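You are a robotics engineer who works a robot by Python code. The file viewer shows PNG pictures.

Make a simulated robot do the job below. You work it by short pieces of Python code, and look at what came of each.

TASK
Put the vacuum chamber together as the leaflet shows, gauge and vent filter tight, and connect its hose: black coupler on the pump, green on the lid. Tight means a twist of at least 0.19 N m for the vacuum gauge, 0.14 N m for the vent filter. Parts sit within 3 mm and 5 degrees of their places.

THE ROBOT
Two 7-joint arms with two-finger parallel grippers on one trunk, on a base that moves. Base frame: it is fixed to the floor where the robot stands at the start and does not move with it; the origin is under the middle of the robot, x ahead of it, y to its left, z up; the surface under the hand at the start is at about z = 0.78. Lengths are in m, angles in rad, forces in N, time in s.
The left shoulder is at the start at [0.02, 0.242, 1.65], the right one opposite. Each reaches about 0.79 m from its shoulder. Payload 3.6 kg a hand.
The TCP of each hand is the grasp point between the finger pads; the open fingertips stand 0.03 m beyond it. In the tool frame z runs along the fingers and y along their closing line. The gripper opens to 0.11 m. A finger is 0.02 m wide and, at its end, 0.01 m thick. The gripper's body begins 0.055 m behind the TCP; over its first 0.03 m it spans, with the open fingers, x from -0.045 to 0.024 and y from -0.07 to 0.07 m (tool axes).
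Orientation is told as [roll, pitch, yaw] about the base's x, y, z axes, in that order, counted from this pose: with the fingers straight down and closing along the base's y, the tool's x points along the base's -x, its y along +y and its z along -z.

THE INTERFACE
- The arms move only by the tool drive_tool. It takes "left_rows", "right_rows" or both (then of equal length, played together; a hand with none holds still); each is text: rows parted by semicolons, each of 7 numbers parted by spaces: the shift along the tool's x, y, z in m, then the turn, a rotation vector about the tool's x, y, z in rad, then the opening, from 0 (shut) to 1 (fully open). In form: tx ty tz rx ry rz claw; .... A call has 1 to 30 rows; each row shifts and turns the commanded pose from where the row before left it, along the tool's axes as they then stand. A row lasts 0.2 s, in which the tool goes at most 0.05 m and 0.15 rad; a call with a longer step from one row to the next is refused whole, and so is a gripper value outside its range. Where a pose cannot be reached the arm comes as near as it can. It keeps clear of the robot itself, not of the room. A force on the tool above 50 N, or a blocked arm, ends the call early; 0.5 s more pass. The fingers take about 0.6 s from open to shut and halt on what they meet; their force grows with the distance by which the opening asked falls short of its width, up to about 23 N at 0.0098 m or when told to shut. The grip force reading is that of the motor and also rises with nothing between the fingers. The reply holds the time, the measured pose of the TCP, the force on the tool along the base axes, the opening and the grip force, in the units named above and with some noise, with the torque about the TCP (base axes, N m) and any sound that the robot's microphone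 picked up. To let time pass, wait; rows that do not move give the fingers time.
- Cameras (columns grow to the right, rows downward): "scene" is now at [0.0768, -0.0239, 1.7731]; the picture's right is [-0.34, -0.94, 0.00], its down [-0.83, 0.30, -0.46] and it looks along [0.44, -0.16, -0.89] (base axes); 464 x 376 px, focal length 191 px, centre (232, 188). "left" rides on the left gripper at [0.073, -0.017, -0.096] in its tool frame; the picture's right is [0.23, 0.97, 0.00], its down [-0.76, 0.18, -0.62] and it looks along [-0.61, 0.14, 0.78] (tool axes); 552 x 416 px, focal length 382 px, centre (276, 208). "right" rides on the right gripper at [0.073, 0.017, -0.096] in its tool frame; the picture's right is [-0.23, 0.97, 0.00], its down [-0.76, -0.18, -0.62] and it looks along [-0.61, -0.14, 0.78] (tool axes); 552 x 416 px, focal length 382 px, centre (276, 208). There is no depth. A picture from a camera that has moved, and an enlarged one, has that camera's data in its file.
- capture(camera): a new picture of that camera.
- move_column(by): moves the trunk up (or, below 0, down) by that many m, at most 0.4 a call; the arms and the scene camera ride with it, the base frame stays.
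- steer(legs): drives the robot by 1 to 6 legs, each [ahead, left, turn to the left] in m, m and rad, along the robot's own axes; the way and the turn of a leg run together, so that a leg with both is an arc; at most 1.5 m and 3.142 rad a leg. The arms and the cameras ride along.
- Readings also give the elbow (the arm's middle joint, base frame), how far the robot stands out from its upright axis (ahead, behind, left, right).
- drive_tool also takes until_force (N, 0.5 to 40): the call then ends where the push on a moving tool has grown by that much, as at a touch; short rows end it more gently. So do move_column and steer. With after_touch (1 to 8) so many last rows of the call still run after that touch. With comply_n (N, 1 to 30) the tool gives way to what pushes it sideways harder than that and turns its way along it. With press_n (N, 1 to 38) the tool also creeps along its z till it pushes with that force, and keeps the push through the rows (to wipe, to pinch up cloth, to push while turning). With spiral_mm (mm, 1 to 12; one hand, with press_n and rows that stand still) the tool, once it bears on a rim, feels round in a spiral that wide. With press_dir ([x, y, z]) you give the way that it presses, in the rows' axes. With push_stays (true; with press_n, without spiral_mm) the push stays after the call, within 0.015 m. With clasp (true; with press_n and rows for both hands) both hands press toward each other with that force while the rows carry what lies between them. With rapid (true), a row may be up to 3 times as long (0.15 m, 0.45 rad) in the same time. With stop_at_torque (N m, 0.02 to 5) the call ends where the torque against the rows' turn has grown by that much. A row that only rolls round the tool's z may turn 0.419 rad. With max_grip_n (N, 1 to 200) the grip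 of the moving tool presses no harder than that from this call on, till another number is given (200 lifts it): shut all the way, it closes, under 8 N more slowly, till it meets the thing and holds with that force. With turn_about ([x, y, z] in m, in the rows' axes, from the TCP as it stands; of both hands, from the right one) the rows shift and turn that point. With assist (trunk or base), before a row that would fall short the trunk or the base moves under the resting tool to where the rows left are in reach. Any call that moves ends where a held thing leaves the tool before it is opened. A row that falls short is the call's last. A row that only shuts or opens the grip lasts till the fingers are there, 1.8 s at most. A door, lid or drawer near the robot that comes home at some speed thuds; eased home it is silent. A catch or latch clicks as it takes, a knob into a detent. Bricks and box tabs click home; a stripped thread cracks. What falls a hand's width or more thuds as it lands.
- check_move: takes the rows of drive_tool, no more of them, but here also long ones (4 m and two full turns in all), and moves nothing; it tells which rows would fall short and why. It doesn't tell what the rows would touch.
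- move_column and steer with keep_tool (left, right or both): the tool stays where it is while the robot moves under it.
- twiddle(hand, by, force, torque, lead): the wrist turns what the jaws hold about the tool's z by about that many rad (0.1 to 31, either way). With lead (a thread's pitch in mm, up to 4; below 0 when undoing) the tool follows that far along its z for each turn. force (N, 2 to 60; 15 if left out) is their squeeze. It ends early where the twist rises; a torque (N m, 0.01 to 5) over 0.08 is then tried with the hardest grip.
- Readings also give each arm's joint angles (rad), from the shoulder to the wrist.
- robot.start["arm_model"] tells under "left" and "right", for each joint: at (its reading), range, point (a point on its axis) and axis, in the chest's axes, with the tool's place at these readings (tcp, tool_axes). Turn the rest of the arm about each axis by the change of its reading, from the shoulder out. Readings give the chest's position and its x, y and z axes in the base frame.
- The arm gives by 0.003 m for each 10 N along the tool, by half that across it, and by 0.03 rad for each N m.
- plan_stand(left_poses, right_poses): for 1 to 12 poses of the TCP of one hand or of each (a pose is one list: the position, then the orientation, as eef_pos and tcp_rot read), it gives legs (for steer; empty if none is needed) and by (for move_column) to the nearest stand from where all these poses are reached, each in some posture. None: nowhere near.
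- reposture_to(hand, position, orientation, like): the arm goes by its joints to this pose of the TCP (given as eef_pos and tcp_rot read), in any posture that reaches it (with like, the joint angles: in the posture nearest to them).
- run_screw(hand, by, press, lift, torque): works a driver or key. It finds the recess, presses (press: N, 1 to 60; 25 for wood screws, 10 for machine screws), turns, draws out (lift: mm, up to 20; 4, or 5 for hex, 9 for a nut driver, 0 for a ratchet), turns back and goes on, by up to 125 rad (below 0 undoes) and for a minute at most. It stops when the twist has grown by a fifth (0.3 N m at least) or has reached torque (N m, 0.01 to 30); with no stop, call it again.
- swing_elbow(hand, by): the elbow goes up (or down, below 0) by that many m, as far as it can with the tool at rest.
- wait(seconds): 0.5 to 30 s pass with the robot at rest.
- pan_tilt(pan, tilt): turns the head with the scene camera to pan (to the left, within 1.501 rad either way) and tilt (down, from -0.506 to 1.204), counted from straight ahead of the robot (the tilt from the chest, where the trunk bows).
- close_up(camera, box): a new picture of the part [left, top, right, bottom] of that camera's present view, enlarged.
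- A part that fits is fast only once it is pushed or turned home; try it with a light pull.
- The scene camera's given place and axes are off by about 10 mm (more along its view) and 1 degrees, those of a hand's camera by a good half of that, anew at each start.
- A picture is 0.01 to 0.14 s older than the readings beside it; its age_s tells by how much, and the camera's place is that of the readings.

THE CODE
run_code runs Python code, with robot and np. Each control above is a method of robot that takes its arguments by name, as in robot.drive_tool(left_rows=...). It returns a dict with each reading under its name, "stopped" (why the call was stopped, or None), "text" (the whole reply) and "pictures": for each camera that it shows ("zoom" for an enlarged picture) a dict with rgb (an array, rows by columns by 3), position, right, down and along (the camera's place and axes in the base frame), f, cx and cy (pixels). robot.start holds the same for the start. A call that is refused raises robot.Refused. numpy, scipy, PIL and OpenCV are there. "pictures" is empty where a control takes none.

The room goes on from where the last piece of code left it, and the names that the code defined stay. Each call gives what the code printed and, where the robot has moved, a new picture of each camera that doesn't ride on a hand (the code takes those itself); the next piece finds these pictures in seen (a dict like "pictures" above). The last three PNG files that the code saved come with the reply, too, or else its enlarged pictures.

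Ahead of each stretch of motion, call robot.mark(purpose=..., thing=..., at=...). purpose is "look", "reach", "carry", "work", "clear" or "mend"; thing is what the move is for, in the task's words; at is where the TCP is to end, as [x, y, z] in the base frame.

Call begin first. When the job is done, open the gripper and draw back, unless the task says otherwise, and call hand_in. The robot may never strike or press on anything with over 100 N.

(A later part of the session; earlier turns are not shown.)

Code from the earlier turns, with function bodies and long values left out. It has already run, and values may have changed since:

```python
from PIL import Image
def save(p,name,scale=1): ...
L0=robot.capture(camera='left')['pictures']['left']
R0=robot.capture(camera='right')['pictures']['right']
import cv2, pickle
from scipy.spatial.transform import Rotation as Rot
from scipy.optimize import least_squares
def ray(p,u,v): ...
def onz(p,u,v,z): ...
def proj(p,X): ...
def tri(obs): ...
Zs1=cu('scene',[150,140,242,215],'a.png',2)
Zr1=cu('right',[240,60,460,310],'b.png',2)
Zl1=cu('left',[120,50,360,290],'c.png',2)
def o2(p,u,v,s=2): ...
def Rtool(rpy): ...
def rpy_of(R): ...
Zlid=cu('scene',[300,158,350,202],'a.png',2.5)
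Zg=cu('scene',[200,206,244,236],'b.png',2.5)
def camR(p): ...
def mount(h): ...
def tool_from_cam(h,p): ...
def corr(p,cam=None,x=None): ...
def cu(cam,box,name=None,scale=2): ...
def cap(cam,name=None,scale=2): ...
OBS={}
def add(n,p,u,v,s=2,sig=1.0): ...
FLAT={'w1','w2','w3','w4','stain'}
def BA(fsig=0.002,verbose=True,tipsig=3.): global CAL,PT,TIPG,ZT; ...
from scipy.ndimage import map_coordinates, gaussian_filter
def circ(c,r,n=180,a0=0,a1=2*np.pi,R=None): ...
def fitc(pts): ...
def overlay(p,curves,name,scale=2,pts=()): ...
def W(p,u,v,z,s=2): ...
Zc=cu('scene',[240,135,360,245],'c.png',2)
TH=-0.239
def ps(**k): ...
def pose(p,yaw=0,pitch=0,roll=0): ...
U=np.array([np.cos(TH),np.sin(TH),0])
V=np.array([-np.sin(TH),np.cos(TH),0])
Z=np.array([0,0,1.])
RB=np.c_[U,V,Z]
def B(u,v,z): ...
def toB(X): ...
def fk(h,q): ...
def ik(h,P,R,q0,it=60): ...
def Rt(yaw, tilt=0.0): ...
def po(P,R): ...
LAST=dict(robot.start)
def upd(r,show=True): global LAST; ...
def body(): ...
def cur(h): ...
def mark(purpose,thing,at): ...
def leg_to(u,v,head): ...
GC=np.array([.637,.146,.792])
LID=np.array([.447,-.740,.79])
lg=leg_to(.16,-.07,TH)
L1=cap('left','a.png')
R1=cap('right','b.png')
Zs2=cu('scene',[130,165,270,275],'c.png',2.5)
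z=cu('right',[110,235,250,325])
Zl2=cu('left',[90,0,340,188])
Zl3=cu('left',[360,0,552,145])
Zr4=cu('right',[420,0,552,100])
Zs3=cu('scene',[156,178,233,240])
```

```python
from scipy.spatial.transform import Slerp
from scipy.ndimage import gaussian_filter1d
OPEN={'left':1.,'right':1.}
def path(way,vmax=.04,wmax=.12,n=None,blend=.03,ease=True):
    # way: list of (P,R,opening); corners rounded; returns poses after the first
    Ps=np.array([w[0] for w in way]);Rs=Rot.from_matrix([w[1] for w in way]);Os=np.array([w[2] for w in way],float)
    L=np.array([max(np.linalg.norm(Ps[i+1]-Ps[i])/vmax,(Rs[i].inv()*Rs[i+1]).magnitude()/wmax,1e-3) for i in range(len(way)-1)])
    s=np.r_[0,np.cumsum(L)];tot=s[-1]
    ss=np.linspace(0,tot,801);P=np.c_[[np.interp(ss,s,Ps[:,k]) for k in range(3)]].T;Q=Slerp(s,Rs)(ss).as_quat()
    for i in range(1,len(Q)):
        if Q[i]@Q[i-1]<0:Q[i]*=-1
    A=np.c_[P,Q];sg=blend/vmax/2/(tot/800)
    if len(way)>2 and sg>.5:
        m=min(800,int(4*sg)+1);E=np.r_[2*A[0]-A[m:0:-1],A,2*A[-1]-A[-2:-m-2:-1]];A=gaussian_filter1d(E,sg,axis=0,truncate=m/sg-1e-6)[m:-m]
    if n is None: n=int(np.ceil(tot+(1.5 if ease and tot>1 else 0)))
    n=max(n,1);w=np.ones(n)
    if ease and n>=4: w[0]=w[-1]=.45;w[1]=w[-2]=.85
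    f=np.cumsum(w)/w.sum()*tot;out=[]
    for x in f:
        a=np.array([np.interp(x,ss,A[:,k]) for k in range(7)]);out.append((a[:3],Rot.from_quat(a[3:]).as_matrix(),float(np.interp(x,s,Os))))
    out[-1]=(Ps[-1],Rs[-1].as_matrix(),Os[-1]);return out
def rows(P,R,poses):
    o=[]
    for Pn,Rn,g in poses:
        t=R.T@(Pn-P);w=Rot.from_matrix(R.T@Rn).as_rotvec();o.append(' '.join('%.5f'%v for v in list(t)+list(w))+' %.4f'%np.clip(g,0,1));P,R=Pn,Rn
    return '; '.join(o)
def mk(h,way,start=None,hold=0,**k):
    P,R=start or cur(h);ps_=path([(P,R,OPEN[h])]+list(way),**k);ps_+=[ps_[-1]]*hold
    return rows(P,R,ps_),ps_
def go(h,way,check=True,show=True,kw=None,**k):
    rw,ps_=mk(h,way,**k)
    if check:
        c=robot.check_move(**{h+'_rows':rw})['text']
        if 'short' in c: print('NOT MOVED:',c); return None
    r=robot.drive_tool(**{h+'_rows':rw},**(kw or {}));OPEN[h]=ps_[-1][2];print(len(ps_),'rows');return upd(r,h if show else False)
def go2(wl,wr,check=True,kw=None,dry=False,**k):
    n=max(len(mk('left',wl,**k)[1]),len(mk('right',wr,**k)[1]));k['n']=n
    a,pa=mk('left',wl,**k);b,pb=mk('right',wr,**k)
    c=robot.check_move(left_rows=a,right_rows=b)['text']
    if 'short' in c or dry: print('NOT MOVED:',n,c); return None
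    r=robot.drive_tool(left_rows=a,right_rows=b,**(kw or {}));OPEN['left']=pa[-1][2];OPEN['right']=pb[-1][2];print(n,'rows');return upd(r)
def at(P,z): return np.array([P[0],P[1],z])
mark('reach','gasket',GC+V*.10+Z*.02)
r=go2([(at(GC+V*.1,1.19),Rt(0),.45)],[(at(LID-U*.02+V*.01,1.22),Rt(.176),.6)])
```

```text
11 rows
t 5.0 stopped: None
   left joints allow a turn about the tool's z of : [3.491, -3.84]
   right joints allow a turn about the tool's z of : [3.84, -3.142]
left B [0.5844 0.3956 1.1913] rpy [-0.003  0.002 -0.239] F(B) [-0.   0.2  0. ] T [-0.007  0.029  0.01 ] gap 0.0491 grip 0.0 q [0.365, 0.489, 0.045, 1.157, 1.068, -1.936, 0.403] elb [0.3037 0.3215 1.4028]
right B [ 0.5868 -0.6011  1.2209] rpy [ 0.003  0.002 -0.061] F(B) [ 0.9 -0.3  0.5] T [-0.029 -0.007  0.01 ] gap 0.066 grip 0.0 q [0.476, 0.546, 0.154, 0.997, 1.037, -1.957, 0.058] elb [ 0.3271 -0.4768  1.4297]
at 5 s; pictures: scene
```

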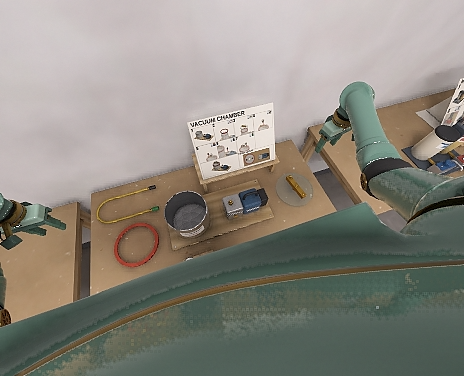

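```python
L2=cap('left');R2=cap('right')
Zs4=cu('scene',[92,180,192,270]);Zs5=cu('scene',[156,178,233,240]);Zs6=cu('scene',[215,165,320,235])
r=upd(robot.move_column(by=-.29));body()
L3=cap('left','a.png');R3=cap('right','b.png')
```

```text
t 9.0 stopped: None
left B [0.5842 0.3936 0.9014] rpy [-0.003  0.002 -0.239] F(B) [0.1 0.1 0.4] T [ 0.014 -0.058 -0.01 ] gap 0.0491 grip 0.0 q [0.346, 0.541, -0.009, 1.229, 1.143, -1.927, 0.457] elb [0.3036 0.3345 1.113 ]
right B [ 0.5867 -0.6009  0.9296] rpy [ 0.001  0.001 -0.063] F(B) [-0.8  0.1  0.2] T [-0.036  0.022  0.   ] gap 0.066 grip 0.0 q [0.449, 0.579, 0.133, 1.075, 1.11, -1.974, 0.105] elb [ 0.3196 -0.4859  1.132 ]
trunk travel left (down, up) [-0.473, 0.29]
robot x, y, heading [0.1395, -0.1042, -0.245]
stands out [0.479, 0.317, 0.522, 0.591]
chest position [0.1521, -0.1089, 1.361]
chest axes [[0.9706, -0.238, -0.0369], [0.2382, 0.9712, 0.0], [0.0359, -0.0088, 0.9993]]
head pan, tilt [-0.344, 1.089]
chest B [ 0.1736 -0.0698  1.361 ]
at 9 s; pictures: scene, a.png, b.png
```

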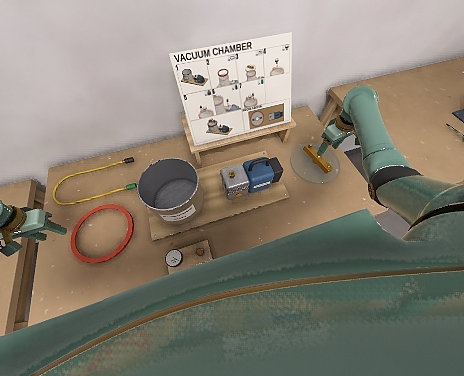

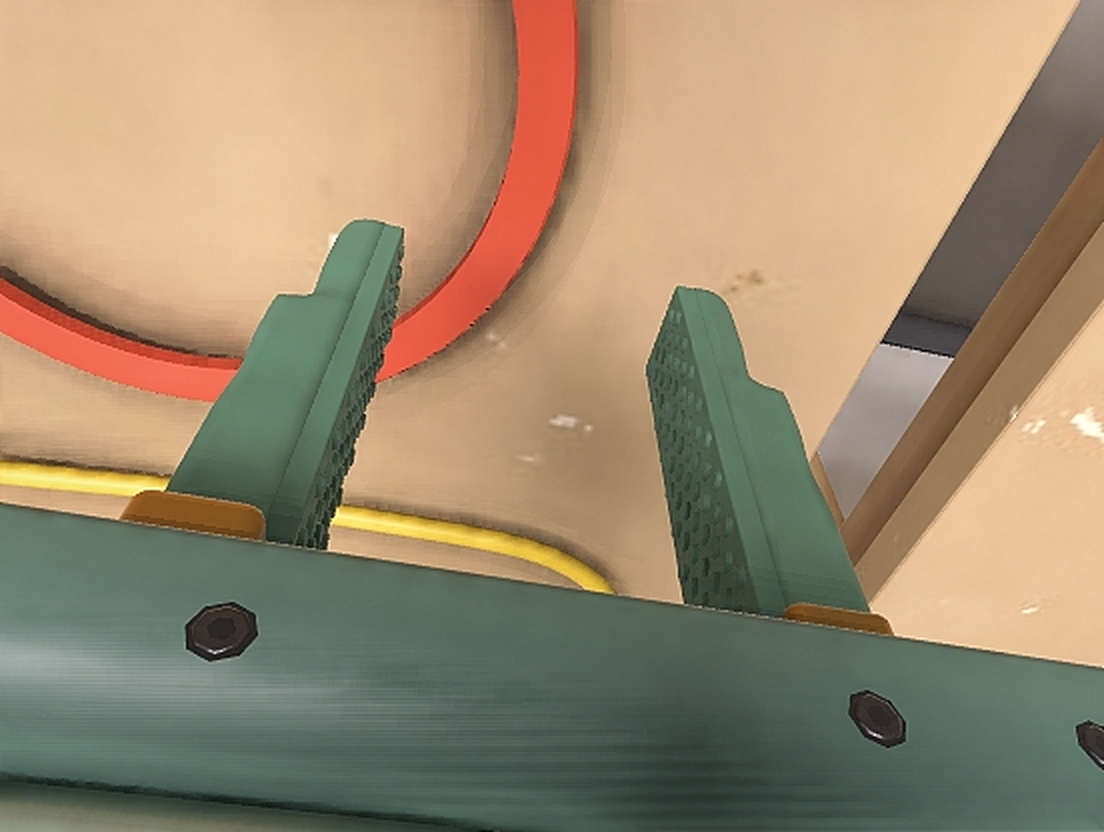

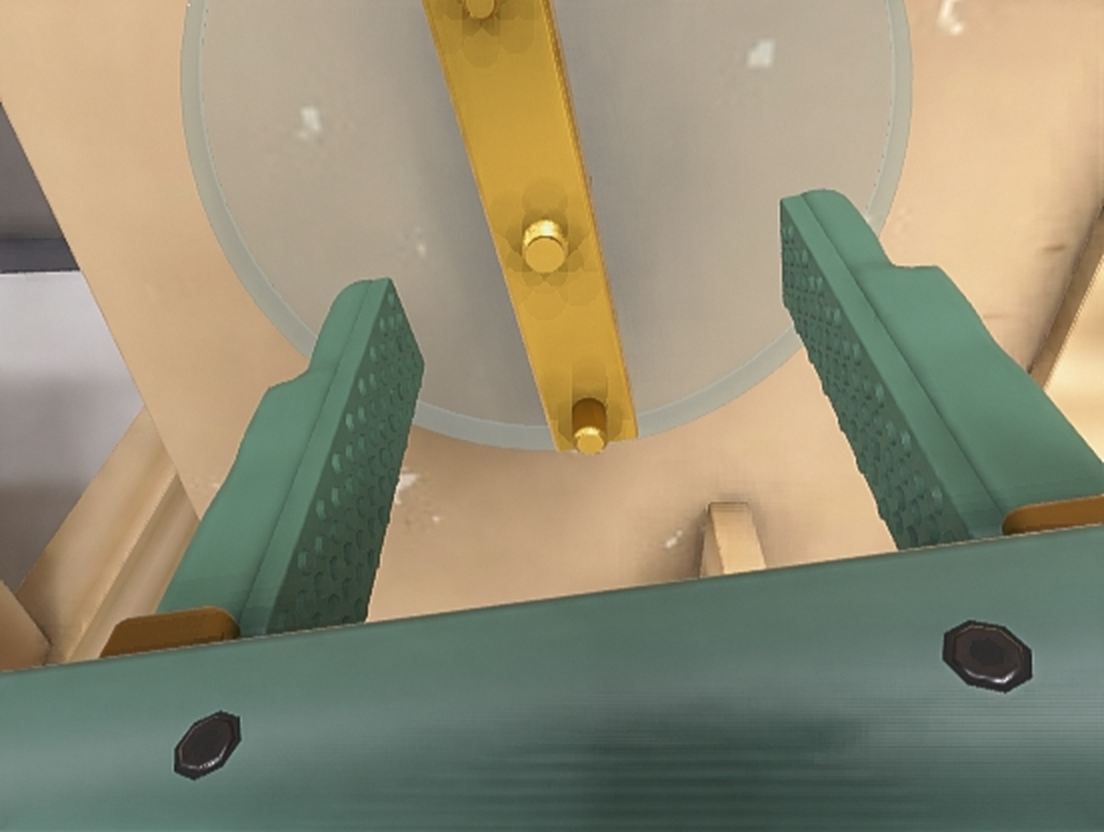

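```python
def tiles(cam,box,nx,ny):
    x0,y0,x1,y1=box;w=(x1-x0)/nx;h=(y1-y0)/ny
    return [cu(cam,[x0+i*w,y0+j*h,x0+(i+1)*w,y0+(j+1)*h]) for j in range(ny) for i in range(nx)]
TS3=tiles('scene',[40,125,350,285],3,2);TL3=tiles('left',[0,0,552,320],2,1);TR3=tiles('right',[0,0,552,320],2,1)
def ortho(ps_,z,box,res=.001):
    u0,u1,v0,v1=box;uu,vv=np.meshgrid(np.arange(u1,u0,-res),np.arange(v1,v0,-res),indexing='ij')
    X=np.c_[uu.ravel(),vv.ravel(),np.full(uu.size,z)]@RB.T;out=np.zeros(uu.shape+(3,),np.uint8)
    for p in (ps_ if isinstance(ps_,list) else [ps_]):
        q=corr(p);uv=proj(q,X)-.5;H,Wd=p['rgb'].shape[:2]
        ok=((X-q['position'])@q['along']>0)&(uv[:,0]>=0)&(uv[:,0]<=Wd-1)&(uv[:,1]>=0)&(uv[:,1]<=H-1)
        im=cv2.remap(p['rgb'],uv[:,0].reshape(uu.shape).astype('f4'),uv[:,1].reshape(uu.shape).astype('f4'),cv2.INTER_LINEAR)
        m=ok.reshape(uu.shape);out[m]=im[m]
    return out
BOX=(.3,1.0,-.8,.55)
Image.fromarray(ortho(TS3,ZT,BOX)).save('a.png')
Image.fromarray(ortho([L2,R2],ZT,BOX)).save('b.png')
Image.fromarray(ortho([L1,R1],ZT,BOX)).save('c.png')
```

```text
at 9 s; pictures: a.png, b.png, c.png
```

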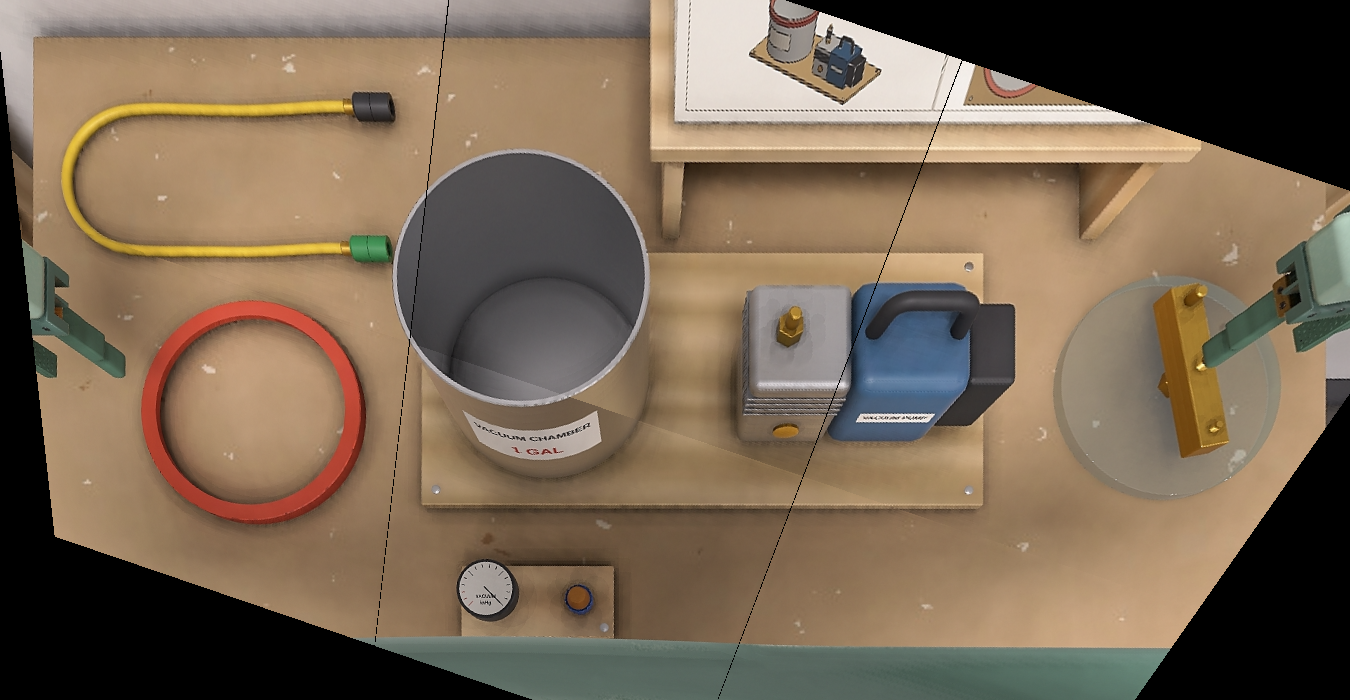

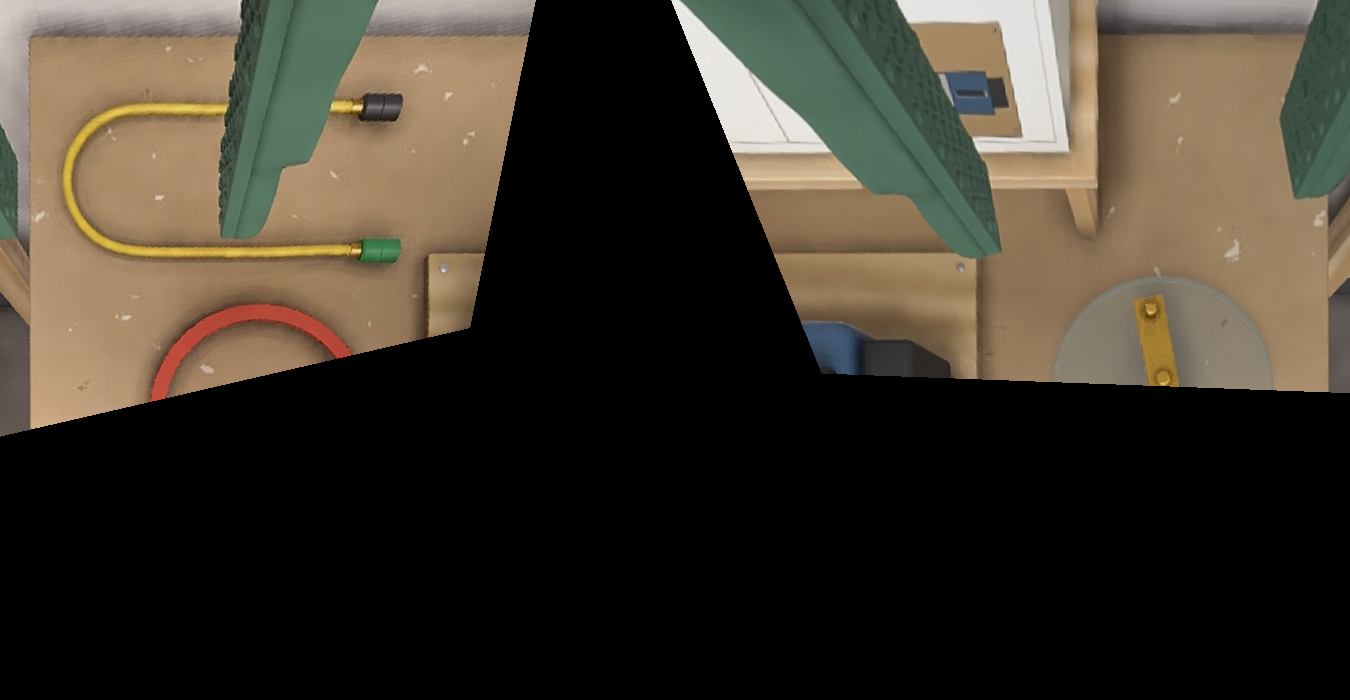

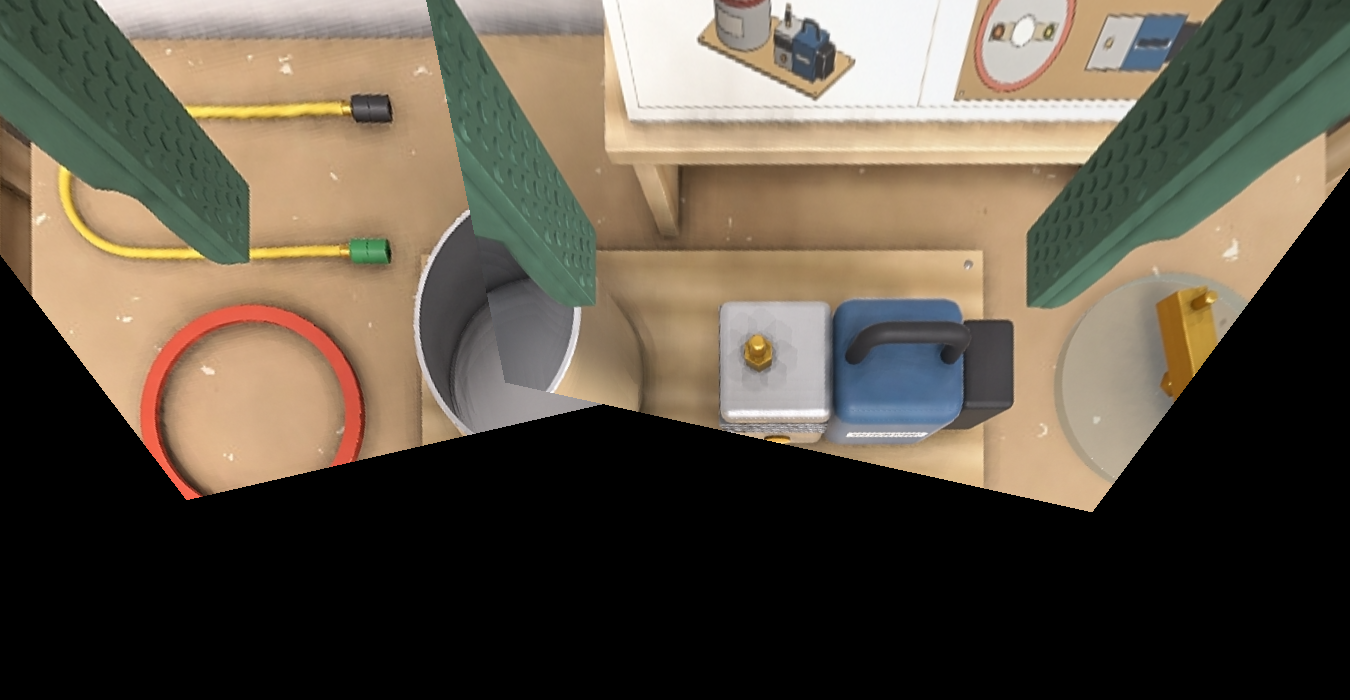

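```python
SP=[(289,67),(424,71),(452,98),(472,138),(335,175),(162,198),(43,217),(126,317),(209,370),(229,456),(88,482),(603,524),(1023,546),(1042,431),(1231,253),(1319,219),(1175,98),(799,628),(730,221),(597,171),(1097,419),(1238,457),(371,324),(172,49),(1111,211),(607,83)]
def spotX(c,r_): return B(1.0-r_*.001,.55-c*.001,ZT)
def patch(p,X,half=.016,res=.0005):
    b=toB(X);n=int(round(2*half/res));g=(np.arange(n)-(n-1)/2)*res
    uu,vv=np.meshgrid(b[0]-g,b[1]-g,indexing='ij');Xs=np.c_[uu.ravel(),vv.ravel(),np.full(uu.size,b[2])]@RB.T
    q=corr(p);uv=proj(q,Xs)-.5;H,Wd=p['rgb'].shape[:2]
    if (X-q['position'])@q['along']<=0 or uv.min()<0 or uv[:,0].max()>Wd-1 or uv[:,1].max()>H-1: return None,None
    return cv2.remap(p['rgb'],uv[:,0].reshape(n,n).astype('f4'),uv[:,1].reshape(n,n).astype('f4'),cv2.INTER_CUBIC).astype(float),Xs.reshape(n,n,3)
def spot(p,X):
    for it in range(3):
        im,Xs=patch(p,X,.011)
        if im is None: return None
        med=np.median(im.reshape(-1,3),0)
        if not(med[0]>med[1]>med[2]) or np.percentile(im[...,0],3)<.75*med[0]: return None
        w=gaussian_filter(im[...,2]-med[2],1.5)
        if w.max()<14: return None
        d=np.linalg.norm(Xs-X,axis=2);w=np.clip(w-.35*w.max(),0,None)*(d<.009)
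        if w.sum()<=0: return None
        Xn=(Xs*w[...,None]).sum((0,1))/w.sum();X=Xn
    return X
for n in ('w1','w2','w3','w4'): OBS.pop(n,None)
def addspots(pics):
    for i,(c,r_) in enumerate(SP):
        n='s%d'%i;X0=PT.get(n,spotX(c,r_));FLAT.add(n)
        for p in pics:
            X=spot(p,X0)
            if X is None or np.linalg.norm(X-X0)>.006: continue
            q=corr(p);d=(X-q['position'])@q['along'];u,v=proj(q,X)[0]
            if d/p['f']>.0025: continue
            OBS.setdefault(n,[]).append((p,u,v,np.hypot(.4,p['f']*np.hypot(.0005/d,.0009))))
addspots([L0,R0,L1,R1,L2,R2,Zs1,Zlid,Zg,Zc,Zs2,Zs4,Zs6]+TS3+TL3+TR3)
print({n:''.join(o[0]['cam'][0] for o in OBS[n]) for n in OBS})
BA()
```

```text
{'screwFL': 'srlrs', 'gbrass': 'srl', 'bbrass': 'sl', 'stain': 'slr', 'labBL': 'lsr', 'labTL': 'sr', 'screwBL': 'l', 's0': 'lsss', 's1': 'llss', 's2': 'lllsss', 's3': 'lllsss', 's4': 'lrllsss', 's5': 'llsss', 's6': 'l', 's7': 'lllssll', 's8': 'lllss', 's9': 'llsss', 's10': 'ls', 's11': 'rssss', 's12': 'sss', 's13': 'rssss', 's14': 'rrssss', 's15': 's', 's16': 'r', 's17': 's', 's18': 'rrss', 's19': 'rss', 's20': 'rssssrr', 's21': 'ssss', 's22': 'lrllssss', 's23': 'llsss', 's25': 'rlsss'}
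cost 44.84713034614357 n 205 table 0.7781296061457991 0.001366761104900522 tipg [-0.0004  0.0001 -0.0001]
scene [ 0.0016 -0.003  -0.0019  0.0072 -0.0056 -0.0198 -0.0001] [0.0012 0.0012 0.0018 0.001  0.0009 0.0008 0.0014]
left [ 0.0042  0.0012  0.002  -0.0029 -0.0049  0.002   0.0017] [0.0002 0.0006 0.0014 0.0013 0.0011 0.0009 0.0017]
right [-0.0067  0.0028  0.0107 -0.001   0.0037 -0.0123 -0.001 ] [0.0002 0.0006 0.0013 0.0014 0.0012 0.0012 0.0017]
screwFL [ 0.5188 -0.0119  0.7914] [0.0011 0.0006 0.0022]
gbrass [0.7677 0.0184 0.7939] [0.0037 0.0011 0.0041]
bbrass [ 0.9048 -0.0168  0.7919] [0.0088 0.0018 0.0087]
stain [ 0.4637 -0.048   0.7781] [0.0013 0.0012 0.0014]
labBL [ 0.532  -0.0706  0.8391] [0.0013 0.0008 0.0025]
labTL [ 0.5343 -0.0702  0.8957] [0.0026 0.0009 0.0042]
s0 [0.9697 0.035  0.7781] [0.0013 0.0008 0.0014]
s1 [ 0.9364 -0.0958  0.7782] [0.0012 0.0008 0.0014]
s2 [ 0.904  -0.1158  0.7781] [0.0011 0.0008 0.0014]
s3 [ 0.8573 -0.125   0.7781] [0.001  0.0007 0.0014]
s4 [0.8538 0.0145 0.7781] [0.001  0.0007 0.0014]
s5 [0.8733 0.1896 0.7781] [0.0011 0.0007 0.0014]
s7 [0.7643 0.2509 0.7781] [0.0009 0.0005 0.0014]
s8 [0.6947 0.1838 0.7781] [0.0009 0.0007 0.0014]
s9 [0.6054 0.1831 0.7781] [0.0009 0.0007 0.0014]
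s10 [0.6136 0.3289 0.7781] [0.0012 0.0009 0.0014]
s11 [ 0.4509 -0.1641  0.7781] [0.0008 0.0006 0.0014]
s12 [ 0.3311 -0.5702  0.7781] [0.0009 0.001  0.0014]
s13 [ 0.4368 -0.6153  0.7781] [0.0008 0.0008 0.0014]
s14 [ 0.5664 -0.841   0.7781] [0.0009 0.0009 0.0014]
s18 [ 0.7143 -0.359   0.7781] [0.001  0.0007 0.0014]
s19 [ 0.7954 -0.2427  0.7781] [0.0012 0.0008 0.0014]
s20 [ 0.4345 -0.6688  0.7781] [0.0006 0.0005 0.0014]
s21 [ 0.3695 -0.8009  0.7781] [0.0009 0.001  0.0014]
s22 [0.7005 0.015  0.7781] [0.0009 0.0006 0.0014]
s23 [1.0157 0.1455 0.7781] [0.0013 0.0008 0.0014]
s25 [ 0.8812 -0.2694  0.7781] [0.0012 0.0008 0.0014]
[('labBL', 'r', (0.7, 2.3)), ('tip', 'l', (0.8, -2.4))]
at 9 s; pictures: none, as the robot has not moved
```

```python
def chan(p,kind):
    a=p['rgb'].astype(float);r_,g,b=a[...,0],a[...,1],a[...,2]
    if kind=='red': return 255*(r_-g)/(r_+g+20)
    if kind=='blue': return b
    if kind=='gray': return a.mean(2)
    if kind=='rb': return 255*(r_-b)/(r_+b+20)
    if kind=='green': return 255*(g-r_)/(r_+g+20)
def edges(p,X,Xo,kind,sign,rng=6,thr=8,check=None):
    # X: curve points, Xo: same shifted outward. returns subpixel edge pts, normals, index
    q=corr(p);uv=proj(q,X);t=np.gradient(uv,axis=0);t/=np.linalg.norm(t,axis=1)[:,None];n=np.c_[t[:,1],-t[:,0]]
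    n*=np.sign(((proj(q,Xo)-uv)*n).sum(1))[:,None];I=gaussian_filter(chan(p,kind),.7);H,Wd=I.shape;s=np.arange(-rng,rng+.01,.25);E=[];N=[];K=[]
    for i in range(len(uv)):
        pts=uv[i]+s[:,None]*n[i]
        if pts.min()<2 or pts[:,0].max()>Wd-2 or pts[:,1].max()>H-2: continue
        pr=map_coordinates(I,[pts[:,1]-.5,pts[:,0]-.5],order=1);g=gaussian_filter1d(pr,2,order=1)*4*sign;k=g.argmax()
        if g[k]<thr or k<2 or k>len(s)-3: continue
        e=pts[k]
        if check and not check(p['rgb'],e,n[i]): continue
        E.append(e);N.append(n[i]);K.append(i)
    return np.array(E).reshape(-1,2),np.array(N).reshape(-1,2),np.array(K,int)
def px(rgb,e): return rgb[int(np.clip(e[1],0,rgb.shape[0]-1)),int(np.clip(e[0],0,rgb.shape[1]-1))].astype(float)
def notgreen(rgb,e,n): return all((lambda c:c[1]<c[0]+6)(px(rgb,e+k*n)) for k in (-4,4))
def cres(q,E,c,r,R=None):
    # distance (m, in the circle's plane) of the edge rays from the circle
    R=np.eye(3) if R is None else R
    d=q['along']+np.outer((E[:,0]-q['cx'])/q['f'],q['right'])+np.outer((E[:,1]-q['cy'])/q['f'],q['down'])
    t=((c-q['position'])@R[:,2])/(d@R[:,2]);return np.linalg.norm(q['position']+d*t[:,None]-c,axis=1)-r
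# pot: inner rim edge (bright rim outside, dark inside)
pp=[Zr1,Zl2,Zr4,Zs1,Zs3,Zs5]+TS3[:2]+TS3[3:5]
x=np.array([.597,-.144,.941,.0965])
for it in range(3):
    D=[]
    for p in pp:
        E,N,K=edges(p,circ(x[:3],x[3]),circ(x[:3],x[3]+.001),'blue',1,rng=8 if it==0 else 4,thr=14,check=notgreen)
        if len(E)>5:D.append((corr(p),E))
    s=least_squares(lambda x:np.concatenate([cres(q,E,x[:3],x[3]) for q,E in D]),x,loss='soft_l1',f_scale=.0005);x=s.x
print('pot inner',x,toB(x[:3]))
for q,E in D:
    s=least_squares(lambda y:cres(q,E,np.r_[y,x[2]],x[3]),x[:2],loss='soft_l1',f_scale=.0005);print(q['cam'],len(E),(s.x-x[:2])*1000,np.median(np.abs(s.fun))*1000)
POT=x[:3].copy();POTRI=x[3]
def ringdata(p,c,ri,ro,h,R=None,rng=6):
    R=np.eye(3) if R is None else R;q=corr(p);out=[]
    for rr,sg in ((ro,1),(ri,-1)):
        for top in (1,0):
            cc=c-R[:,2]*h*(1-top);X=circ(cc,rr,R=R);nr=(X-cc)/rr*sg
            v=q['position']-X;v/=np.linalg.norm(v,axis=1)[:,None];facing=(nr*v).sum(1)
            E,N,K=edges(p,X,X+nr*.001,'red',-1,rng=rng,thr=8,check=notgreen)
            m=(facing[K]<-.03) if top else (facing[K]>.03)
            if m.sum()>3: out.append((q,E[m],sg,top))
    return out
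y=np.array([.637,.146,.094,.107,.012])
for it in range(3):
    D=sum([ringdata(p,np.r_[y[:2],ZT+y[4]],y[2],y[3],y[4],rng=8 if it==0 else 4) for p in [Zl1,Zl3,L2,Zs4,TS3[0],TS3[3]]+TL3],[])
    s=least_squares(lambda y:np.concatenate([cres(q,E,np.r_[y[:2],ZT+y[4]*top],y[3] if sg>0 else y[2]) for q,E,sg,top in D]),y,loss='soft_l1',f_scale=.0005);y=s.x
print('gasket',y,np.median(np.abs(s.fun)))
GC=np.r_[y[:2],ZT+y[4]];GRI,GRO,GH=y[2:]
overlay(Zr1,[circ(POT,POTRI),circ(POT,POTRI+.003)],'a.png')
overlay(TL3[0],[circ(GC,GRI),circ(GC,GRO),circ(GC-Z*GH,GRI),circ(GC-Z*GH,GRO)],'b.png')
```

```text
pot inner [ 0.6008 -0.1444  0.9398  0.096 ] [0.6179 0.0019 0.9398]
right 159 [-0.0366 -0.2876] 0.09436504431532822
left 129 [-0.2032  0.4532] 0.20222066390884752
right 11 [ 1.3579 -0.0648] 0.015856784465140272
scene 108 [0.2023 0.0261] 0.14684691976074582
scene 154 [-0.4059 -0.0252] 0.15017455577744088
scene 178 [-0.2183 -0.1034] 0.14969373958814702
scene 29 [0.402 0.145] 0.07241645273535491
scene 115 [0.4248 0.0434] 0.08244805030142854
scene 34 [0.4126 0.0797] 0.04538915618142875
gasket [0.6386 0.147  0.0936 0.1082 0.0119] 0.0007912945835037849
at 9 s; pictures: a.png, b.png
```

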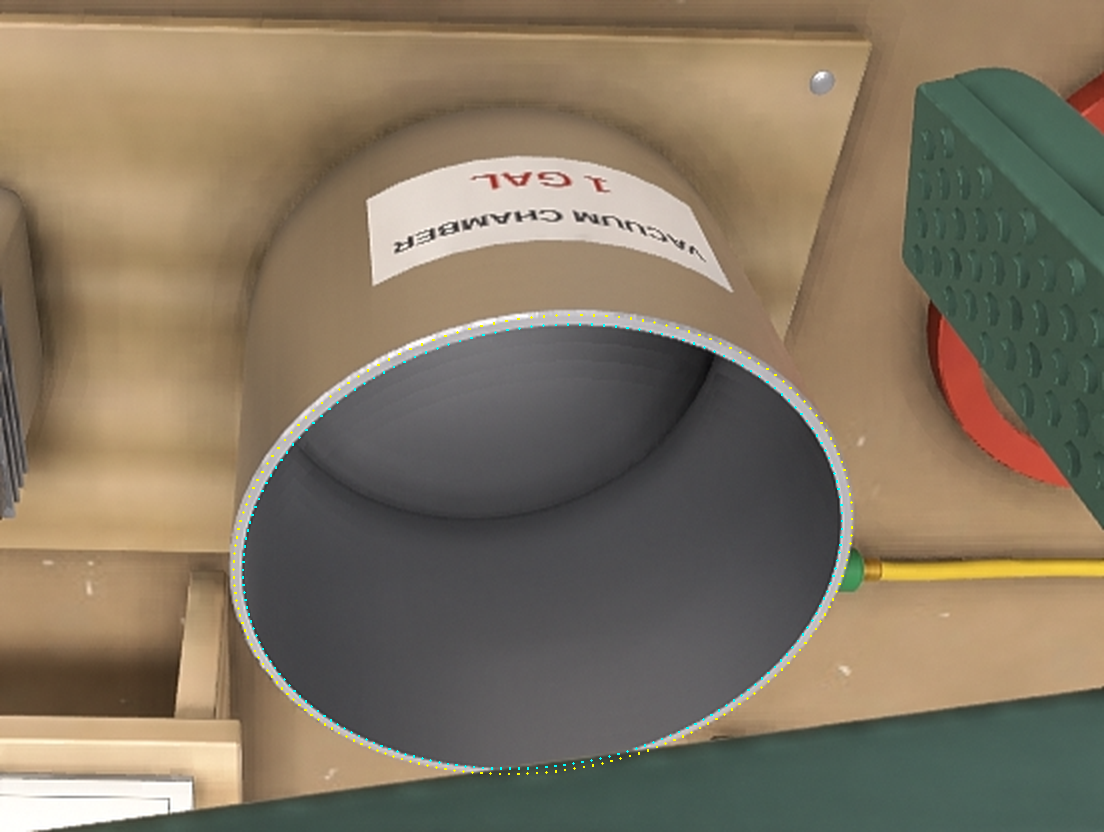

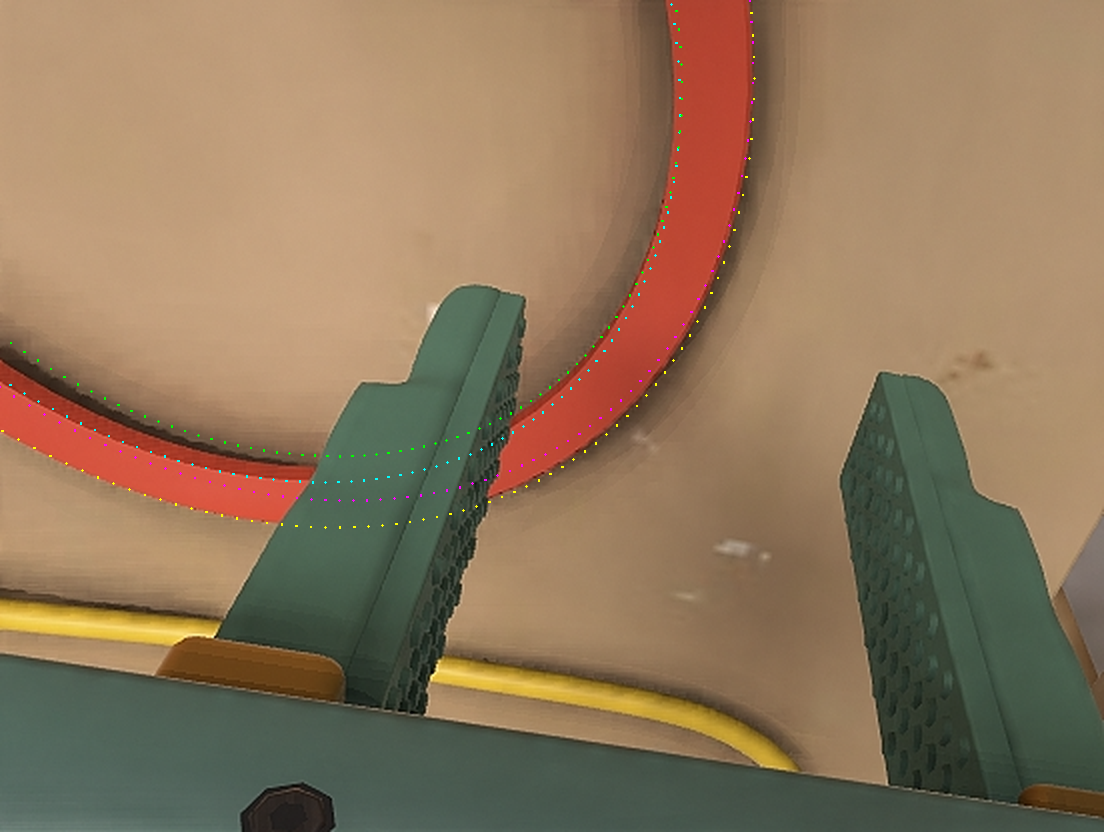

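```python
def ringdata(p,c,ri,ro,h,hi,R=None,rng=6):
    R=np.eye(3) if R is None else R;q=corr(p);out=[]
    for rr,sg,hh in ((ro,1,h),(ri,-1,hi)):
        for top in (1,0):
            cc=c-R[:,2]*hh*(1-top);X=circ(cc,rr,R=R,n=360);nr=(X-cc)/rr*sg
            v=q['position']-X;v/=np.linalg.norm(v,axis=1)[:,None];facing=(nr*v).sum(1)
            E,N,K=edges(p,X,X+nr*.001,'red',-1,rng=rng,thr=8,check=notgreen)
            m=(facing[K]<-.03) if top else (facing[K]>.03)
            if m.sum()>3: out.append((q,E[m],sg,top))
    return out
y=np.array([.6386,.147,.0936,.1082,.013,.007])
for it in range(3):
    D=sum([ringdata(p,np.r_[y[:2],ZT+y[4]],y[2],y[3],y[4],y[5],rng=8 if it==0 else 4) for p in [Zl1,Zl3,L2,Zs4,TS3[0],TS3[3]]+TL3],[])
    f=lambda y:[cres(q,E,np.r_[y[:2],ZT+y[4]-(1-top)*(y[4] if sg>0 else y[5])],y[3] if sg>0 else y[2]) for q,E,sg,top in D]
    s=least_squares(lambda y:np.concatenate(f(y)),y,loss='soft_l1',f_scale=.0005);y=s.x
print('gasket',y,np.median(np.abs(s.fun)));print([(d[0]['cam'][0],d[2],d[3],round(float(np.median(e))*1000,1)) for d,e in zip(D,f(y))])
GC=np.r_[y[:2],ZT+y[4]];GRI,GRO,GH,GHI=y[2:]
overlay(TS3[3],[circ(GC,GRI),circ(GC,GRO),circ(GC-Z*GHI,GRI),circ(GC-Z*GH,GRO)],'a.png',2.5)
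overlay(TL3[0],[circ(GC,GRI),circ(GC,GRO),circ(GC-Z*GHI,GRI),circ(GC-Z*GH,GRO)],'b.png')
cu('scene',[236,54,256,72],'c.png',2)
```

```text
gasket [0.6375 0.1466 0.0925 0.1081 0.0131 0.0048] 0.000263289909397689
[('l', 1, 1, 0.0), ('l', 1, 0, 0.2), ('l', -1, 1, -0.2), ('l', -1, 0, 0.3), ('l', 1, 1, -0.4), ('l', 1, 0, -0.3), ('l', -1, 1, -0.0), ('l', -1, 0, -0.1), ('l', 1, 1, 0.6), ('l', -1, 0, 0.0), ('s', 1, 1, -0.0), ('s', 1, 0, 0.0), ('s', -1, 1, -0.0), ('s', -1, 0, -0.0), ('s', 1, 1, -0.0), ('s', 1, 1, 0.0), ('s', 1, 0, -0.2), ('s', -1, 1, -0.2), ('s', -1, 0, 0.2), ('l', 1, 1, -0.1), ('l', -1, 1, 0.4), ('l', -1, 0, -0.3), ('l', 1, 1, 0.0), ('l', -1, 1, 0.4), ('l', -1, 0, 0.2)]
at 9 s; pictures: a.png, b.png, c.png
```

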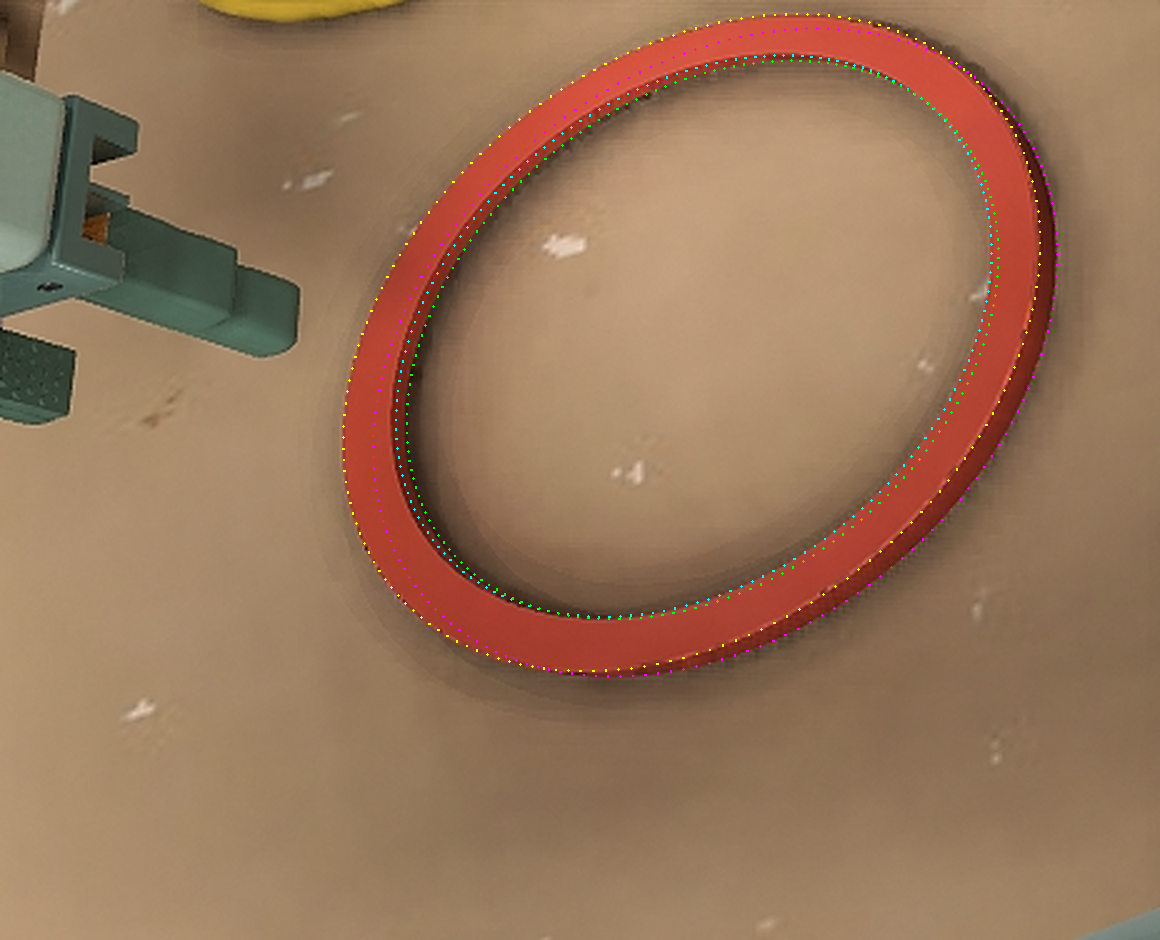

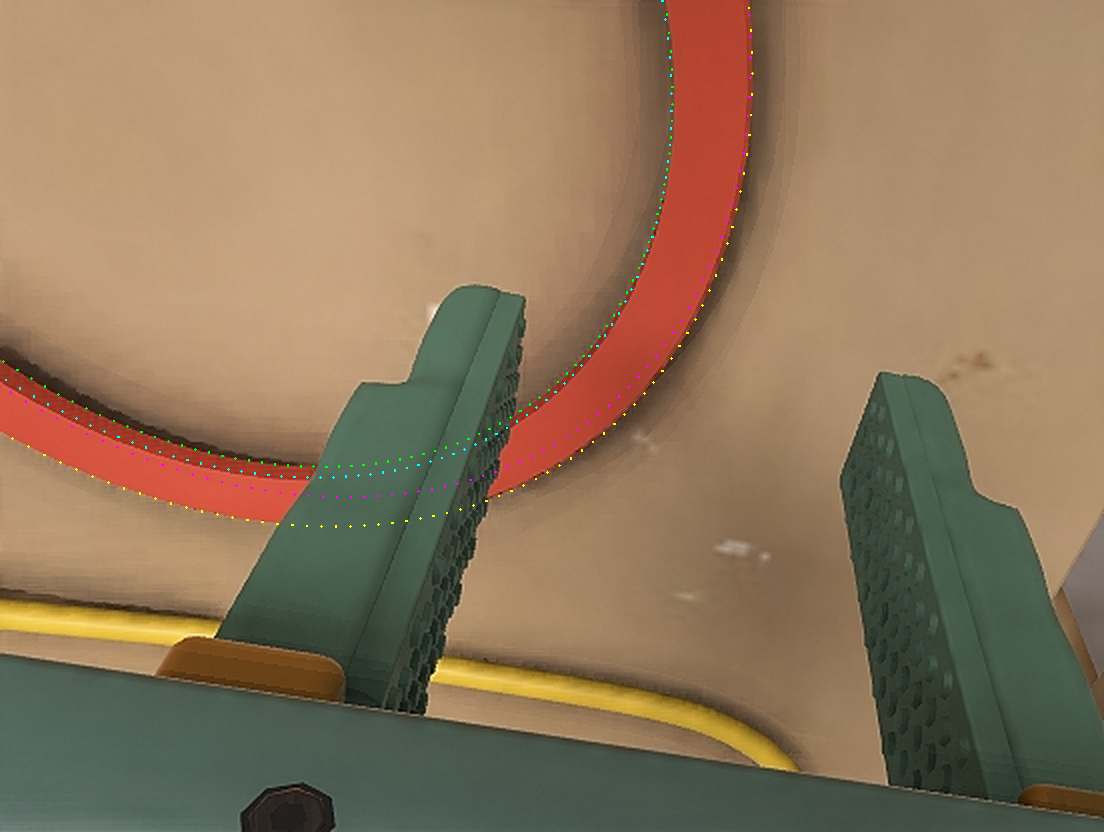

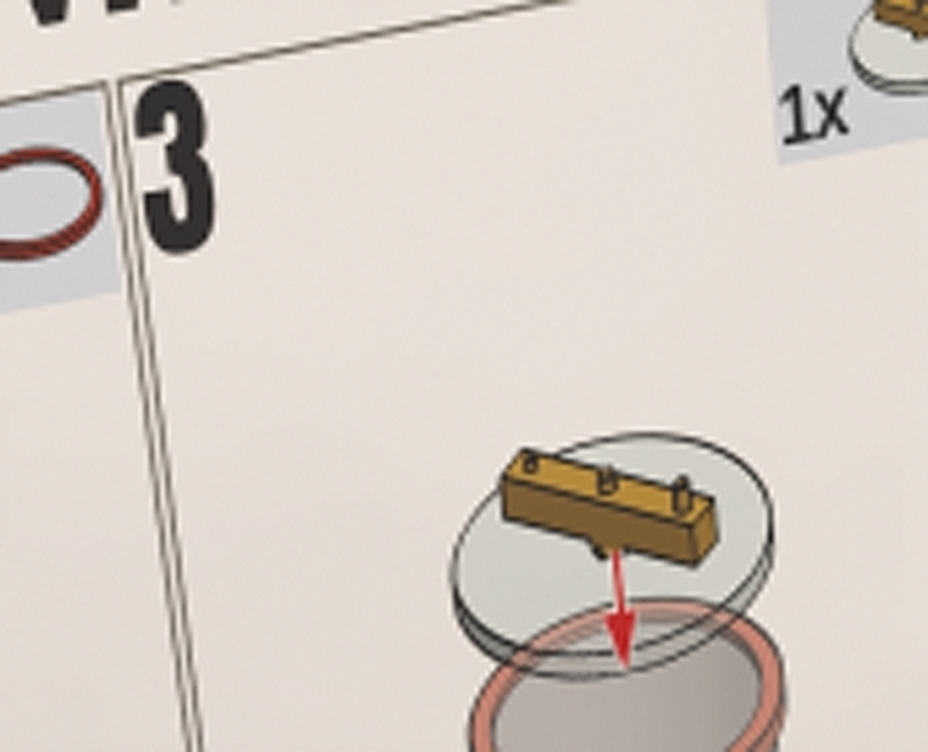

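```python
G=at(GC+V*.1,ZT+.0335)
mark('reach','gasket',G)
r=upd(robot.move_column(by=-.07,keep_tool='right'));body()
r=go('left',[(G,Rt(0),.36)],vmax=.012,kw=dict(until_force=6))
L4=cap('left','a.png');print(cur('left')[0],G)
```

```text
t 10.8 stopped: None
left B [0.5836 0.3935 0.8314] rpy [-0.003  0.002 -0.239] F(B) [-0.4 -0.4 -0.9] T [-0.012 -0.034  0.01 ] gap 0.0491 grip 0.1 q [0.339, 0.675, -0.166, 1.297, 1.281, -1.847, 0.541] elb [0.298  0.3615 1.0566]
right B [ 0.5865 -0.6013  0.9296] rpy [ 0.001  0.001 -0.063] F(B) [ 1.4  0.9 -0.4] T [0.019 0.005 0.   ] gap 0.066 grip 0.0 q [0.447, 0.611, 0.227, 1.33, 1.358, -2.363, 0.372] elb [ 0.3244 -0.4951  1.0649]
trunk travel left (down, up) [-0.403, 0.36]
robot x, y, heading [0.1395, -0.1042, -0.245]
stands out [0.485, 0.317, 0.523, 0.591]
chest position [0.1648, -0.1108, 1.2899]
chest axes [[0.9687, -0.2376, -0.0716], [0.2382, 0.9712, 0.0], [0.0695, -0.0171, 0.9974]]
head pan, tilt [-0.344, 1.089]
chest B [ 0.1863 -0.0686  1.2899]
4 rows
t 12.4 stopped: None
   left joints allow a turn about the tool's z of : [3.491, -4.014]
left B [0.5849 0.3927 0.8124] rpy [ 0.004  0.002 -0.239] F(B) [ 0.1  0.  -0.1] T [-0.017 -0.014 -0.02 ] gap 0.0401 grip 0.1 q [0.347, 0.649, -0.185, 1.236, 1.222, -1.773, 0.49] elb [0.305  0.3555 1.0536]
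[0.6606 0.2421 0.8111] [0.6611 0.2438 0.8116]
at 12 s; pictures: scene, a.png
```

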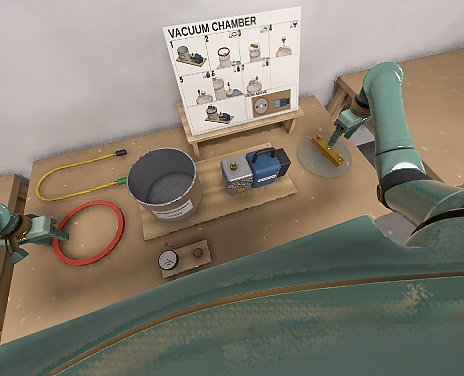

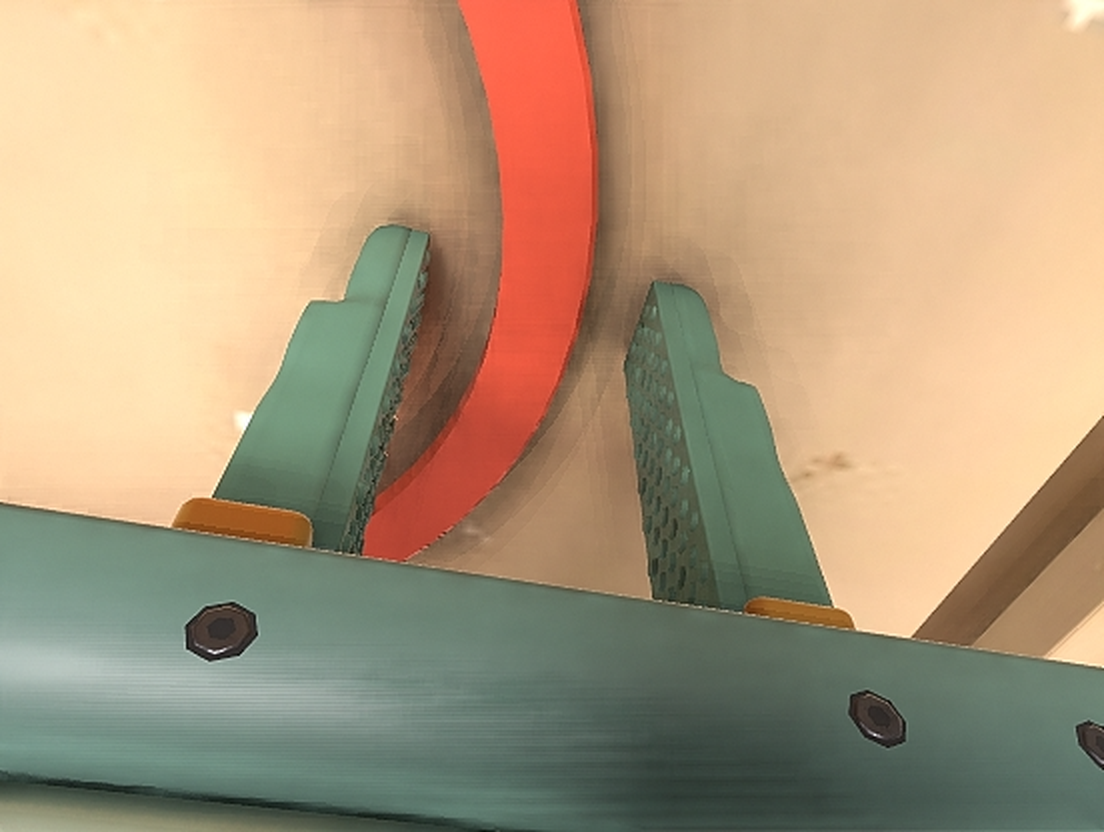

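```python
def grip(h,g,n=1,**kw):
    r=robot.drive_tool(**{h+'_rows':'; '.join(['0 0 0 0 0 0 %.4f'%g]*n)},**kw);OPEN[h]=g;return upd(r,h)
r=grip('left',0)
mark('carry','gasket',at(POT+V*.1,.9655))
if .011<r['left_finger_gap']<.02:
    P,R=cur('left')
    r=go('left',[(P+Z*.06,Rt(0),0),(at(P-V*.05+U*.01,1.01),Rt(0),0)],vmax=.03)
L5=cap('left','a.png');Zs7=cu('scene',[0,100,200,260],'b.png',2.5)
```

```text
t 13.0 stopped: None
   left_mean force : [-0.31, 0.35, -0.09]
   right_mean force : [0.18, 0.54, -0.08]
   left joints allow a turn about the tool's z of : [3.491, -4.014]
left B [0.5853 0.3928 0.8128] rpy [ 0.004  0.002 -0.239] F(B) [-0.9  0.7 -0.1] T [ 0.025  0.109 -0.04 ] gap 0.0136 grip 23.4 q [0.351, 0.649, -0.185, 1.232, 1.222, -1.773, 0.489] elb [0.3031 0.3571 1.0535]
9 rows
t 15.2 stopped: None
   left joints allow a turn about the tool's z of : [4.363, -1.745]
left B [0.5933 0.3423 1.0108] rpy [ 0.    -0.003 -0.241] F(B) [-0.3  1.2 -1.1] T [ 0.065 -0.015 -0.01 ] gap 0.0136 grip 22.9 q [0.56, 0.925, -0.33, 1.742, 1.936, -2.395, 1.257] elb [0.3229 0.415  1.1269]
at 15 s; pictures: scene, a.png, b.png
```

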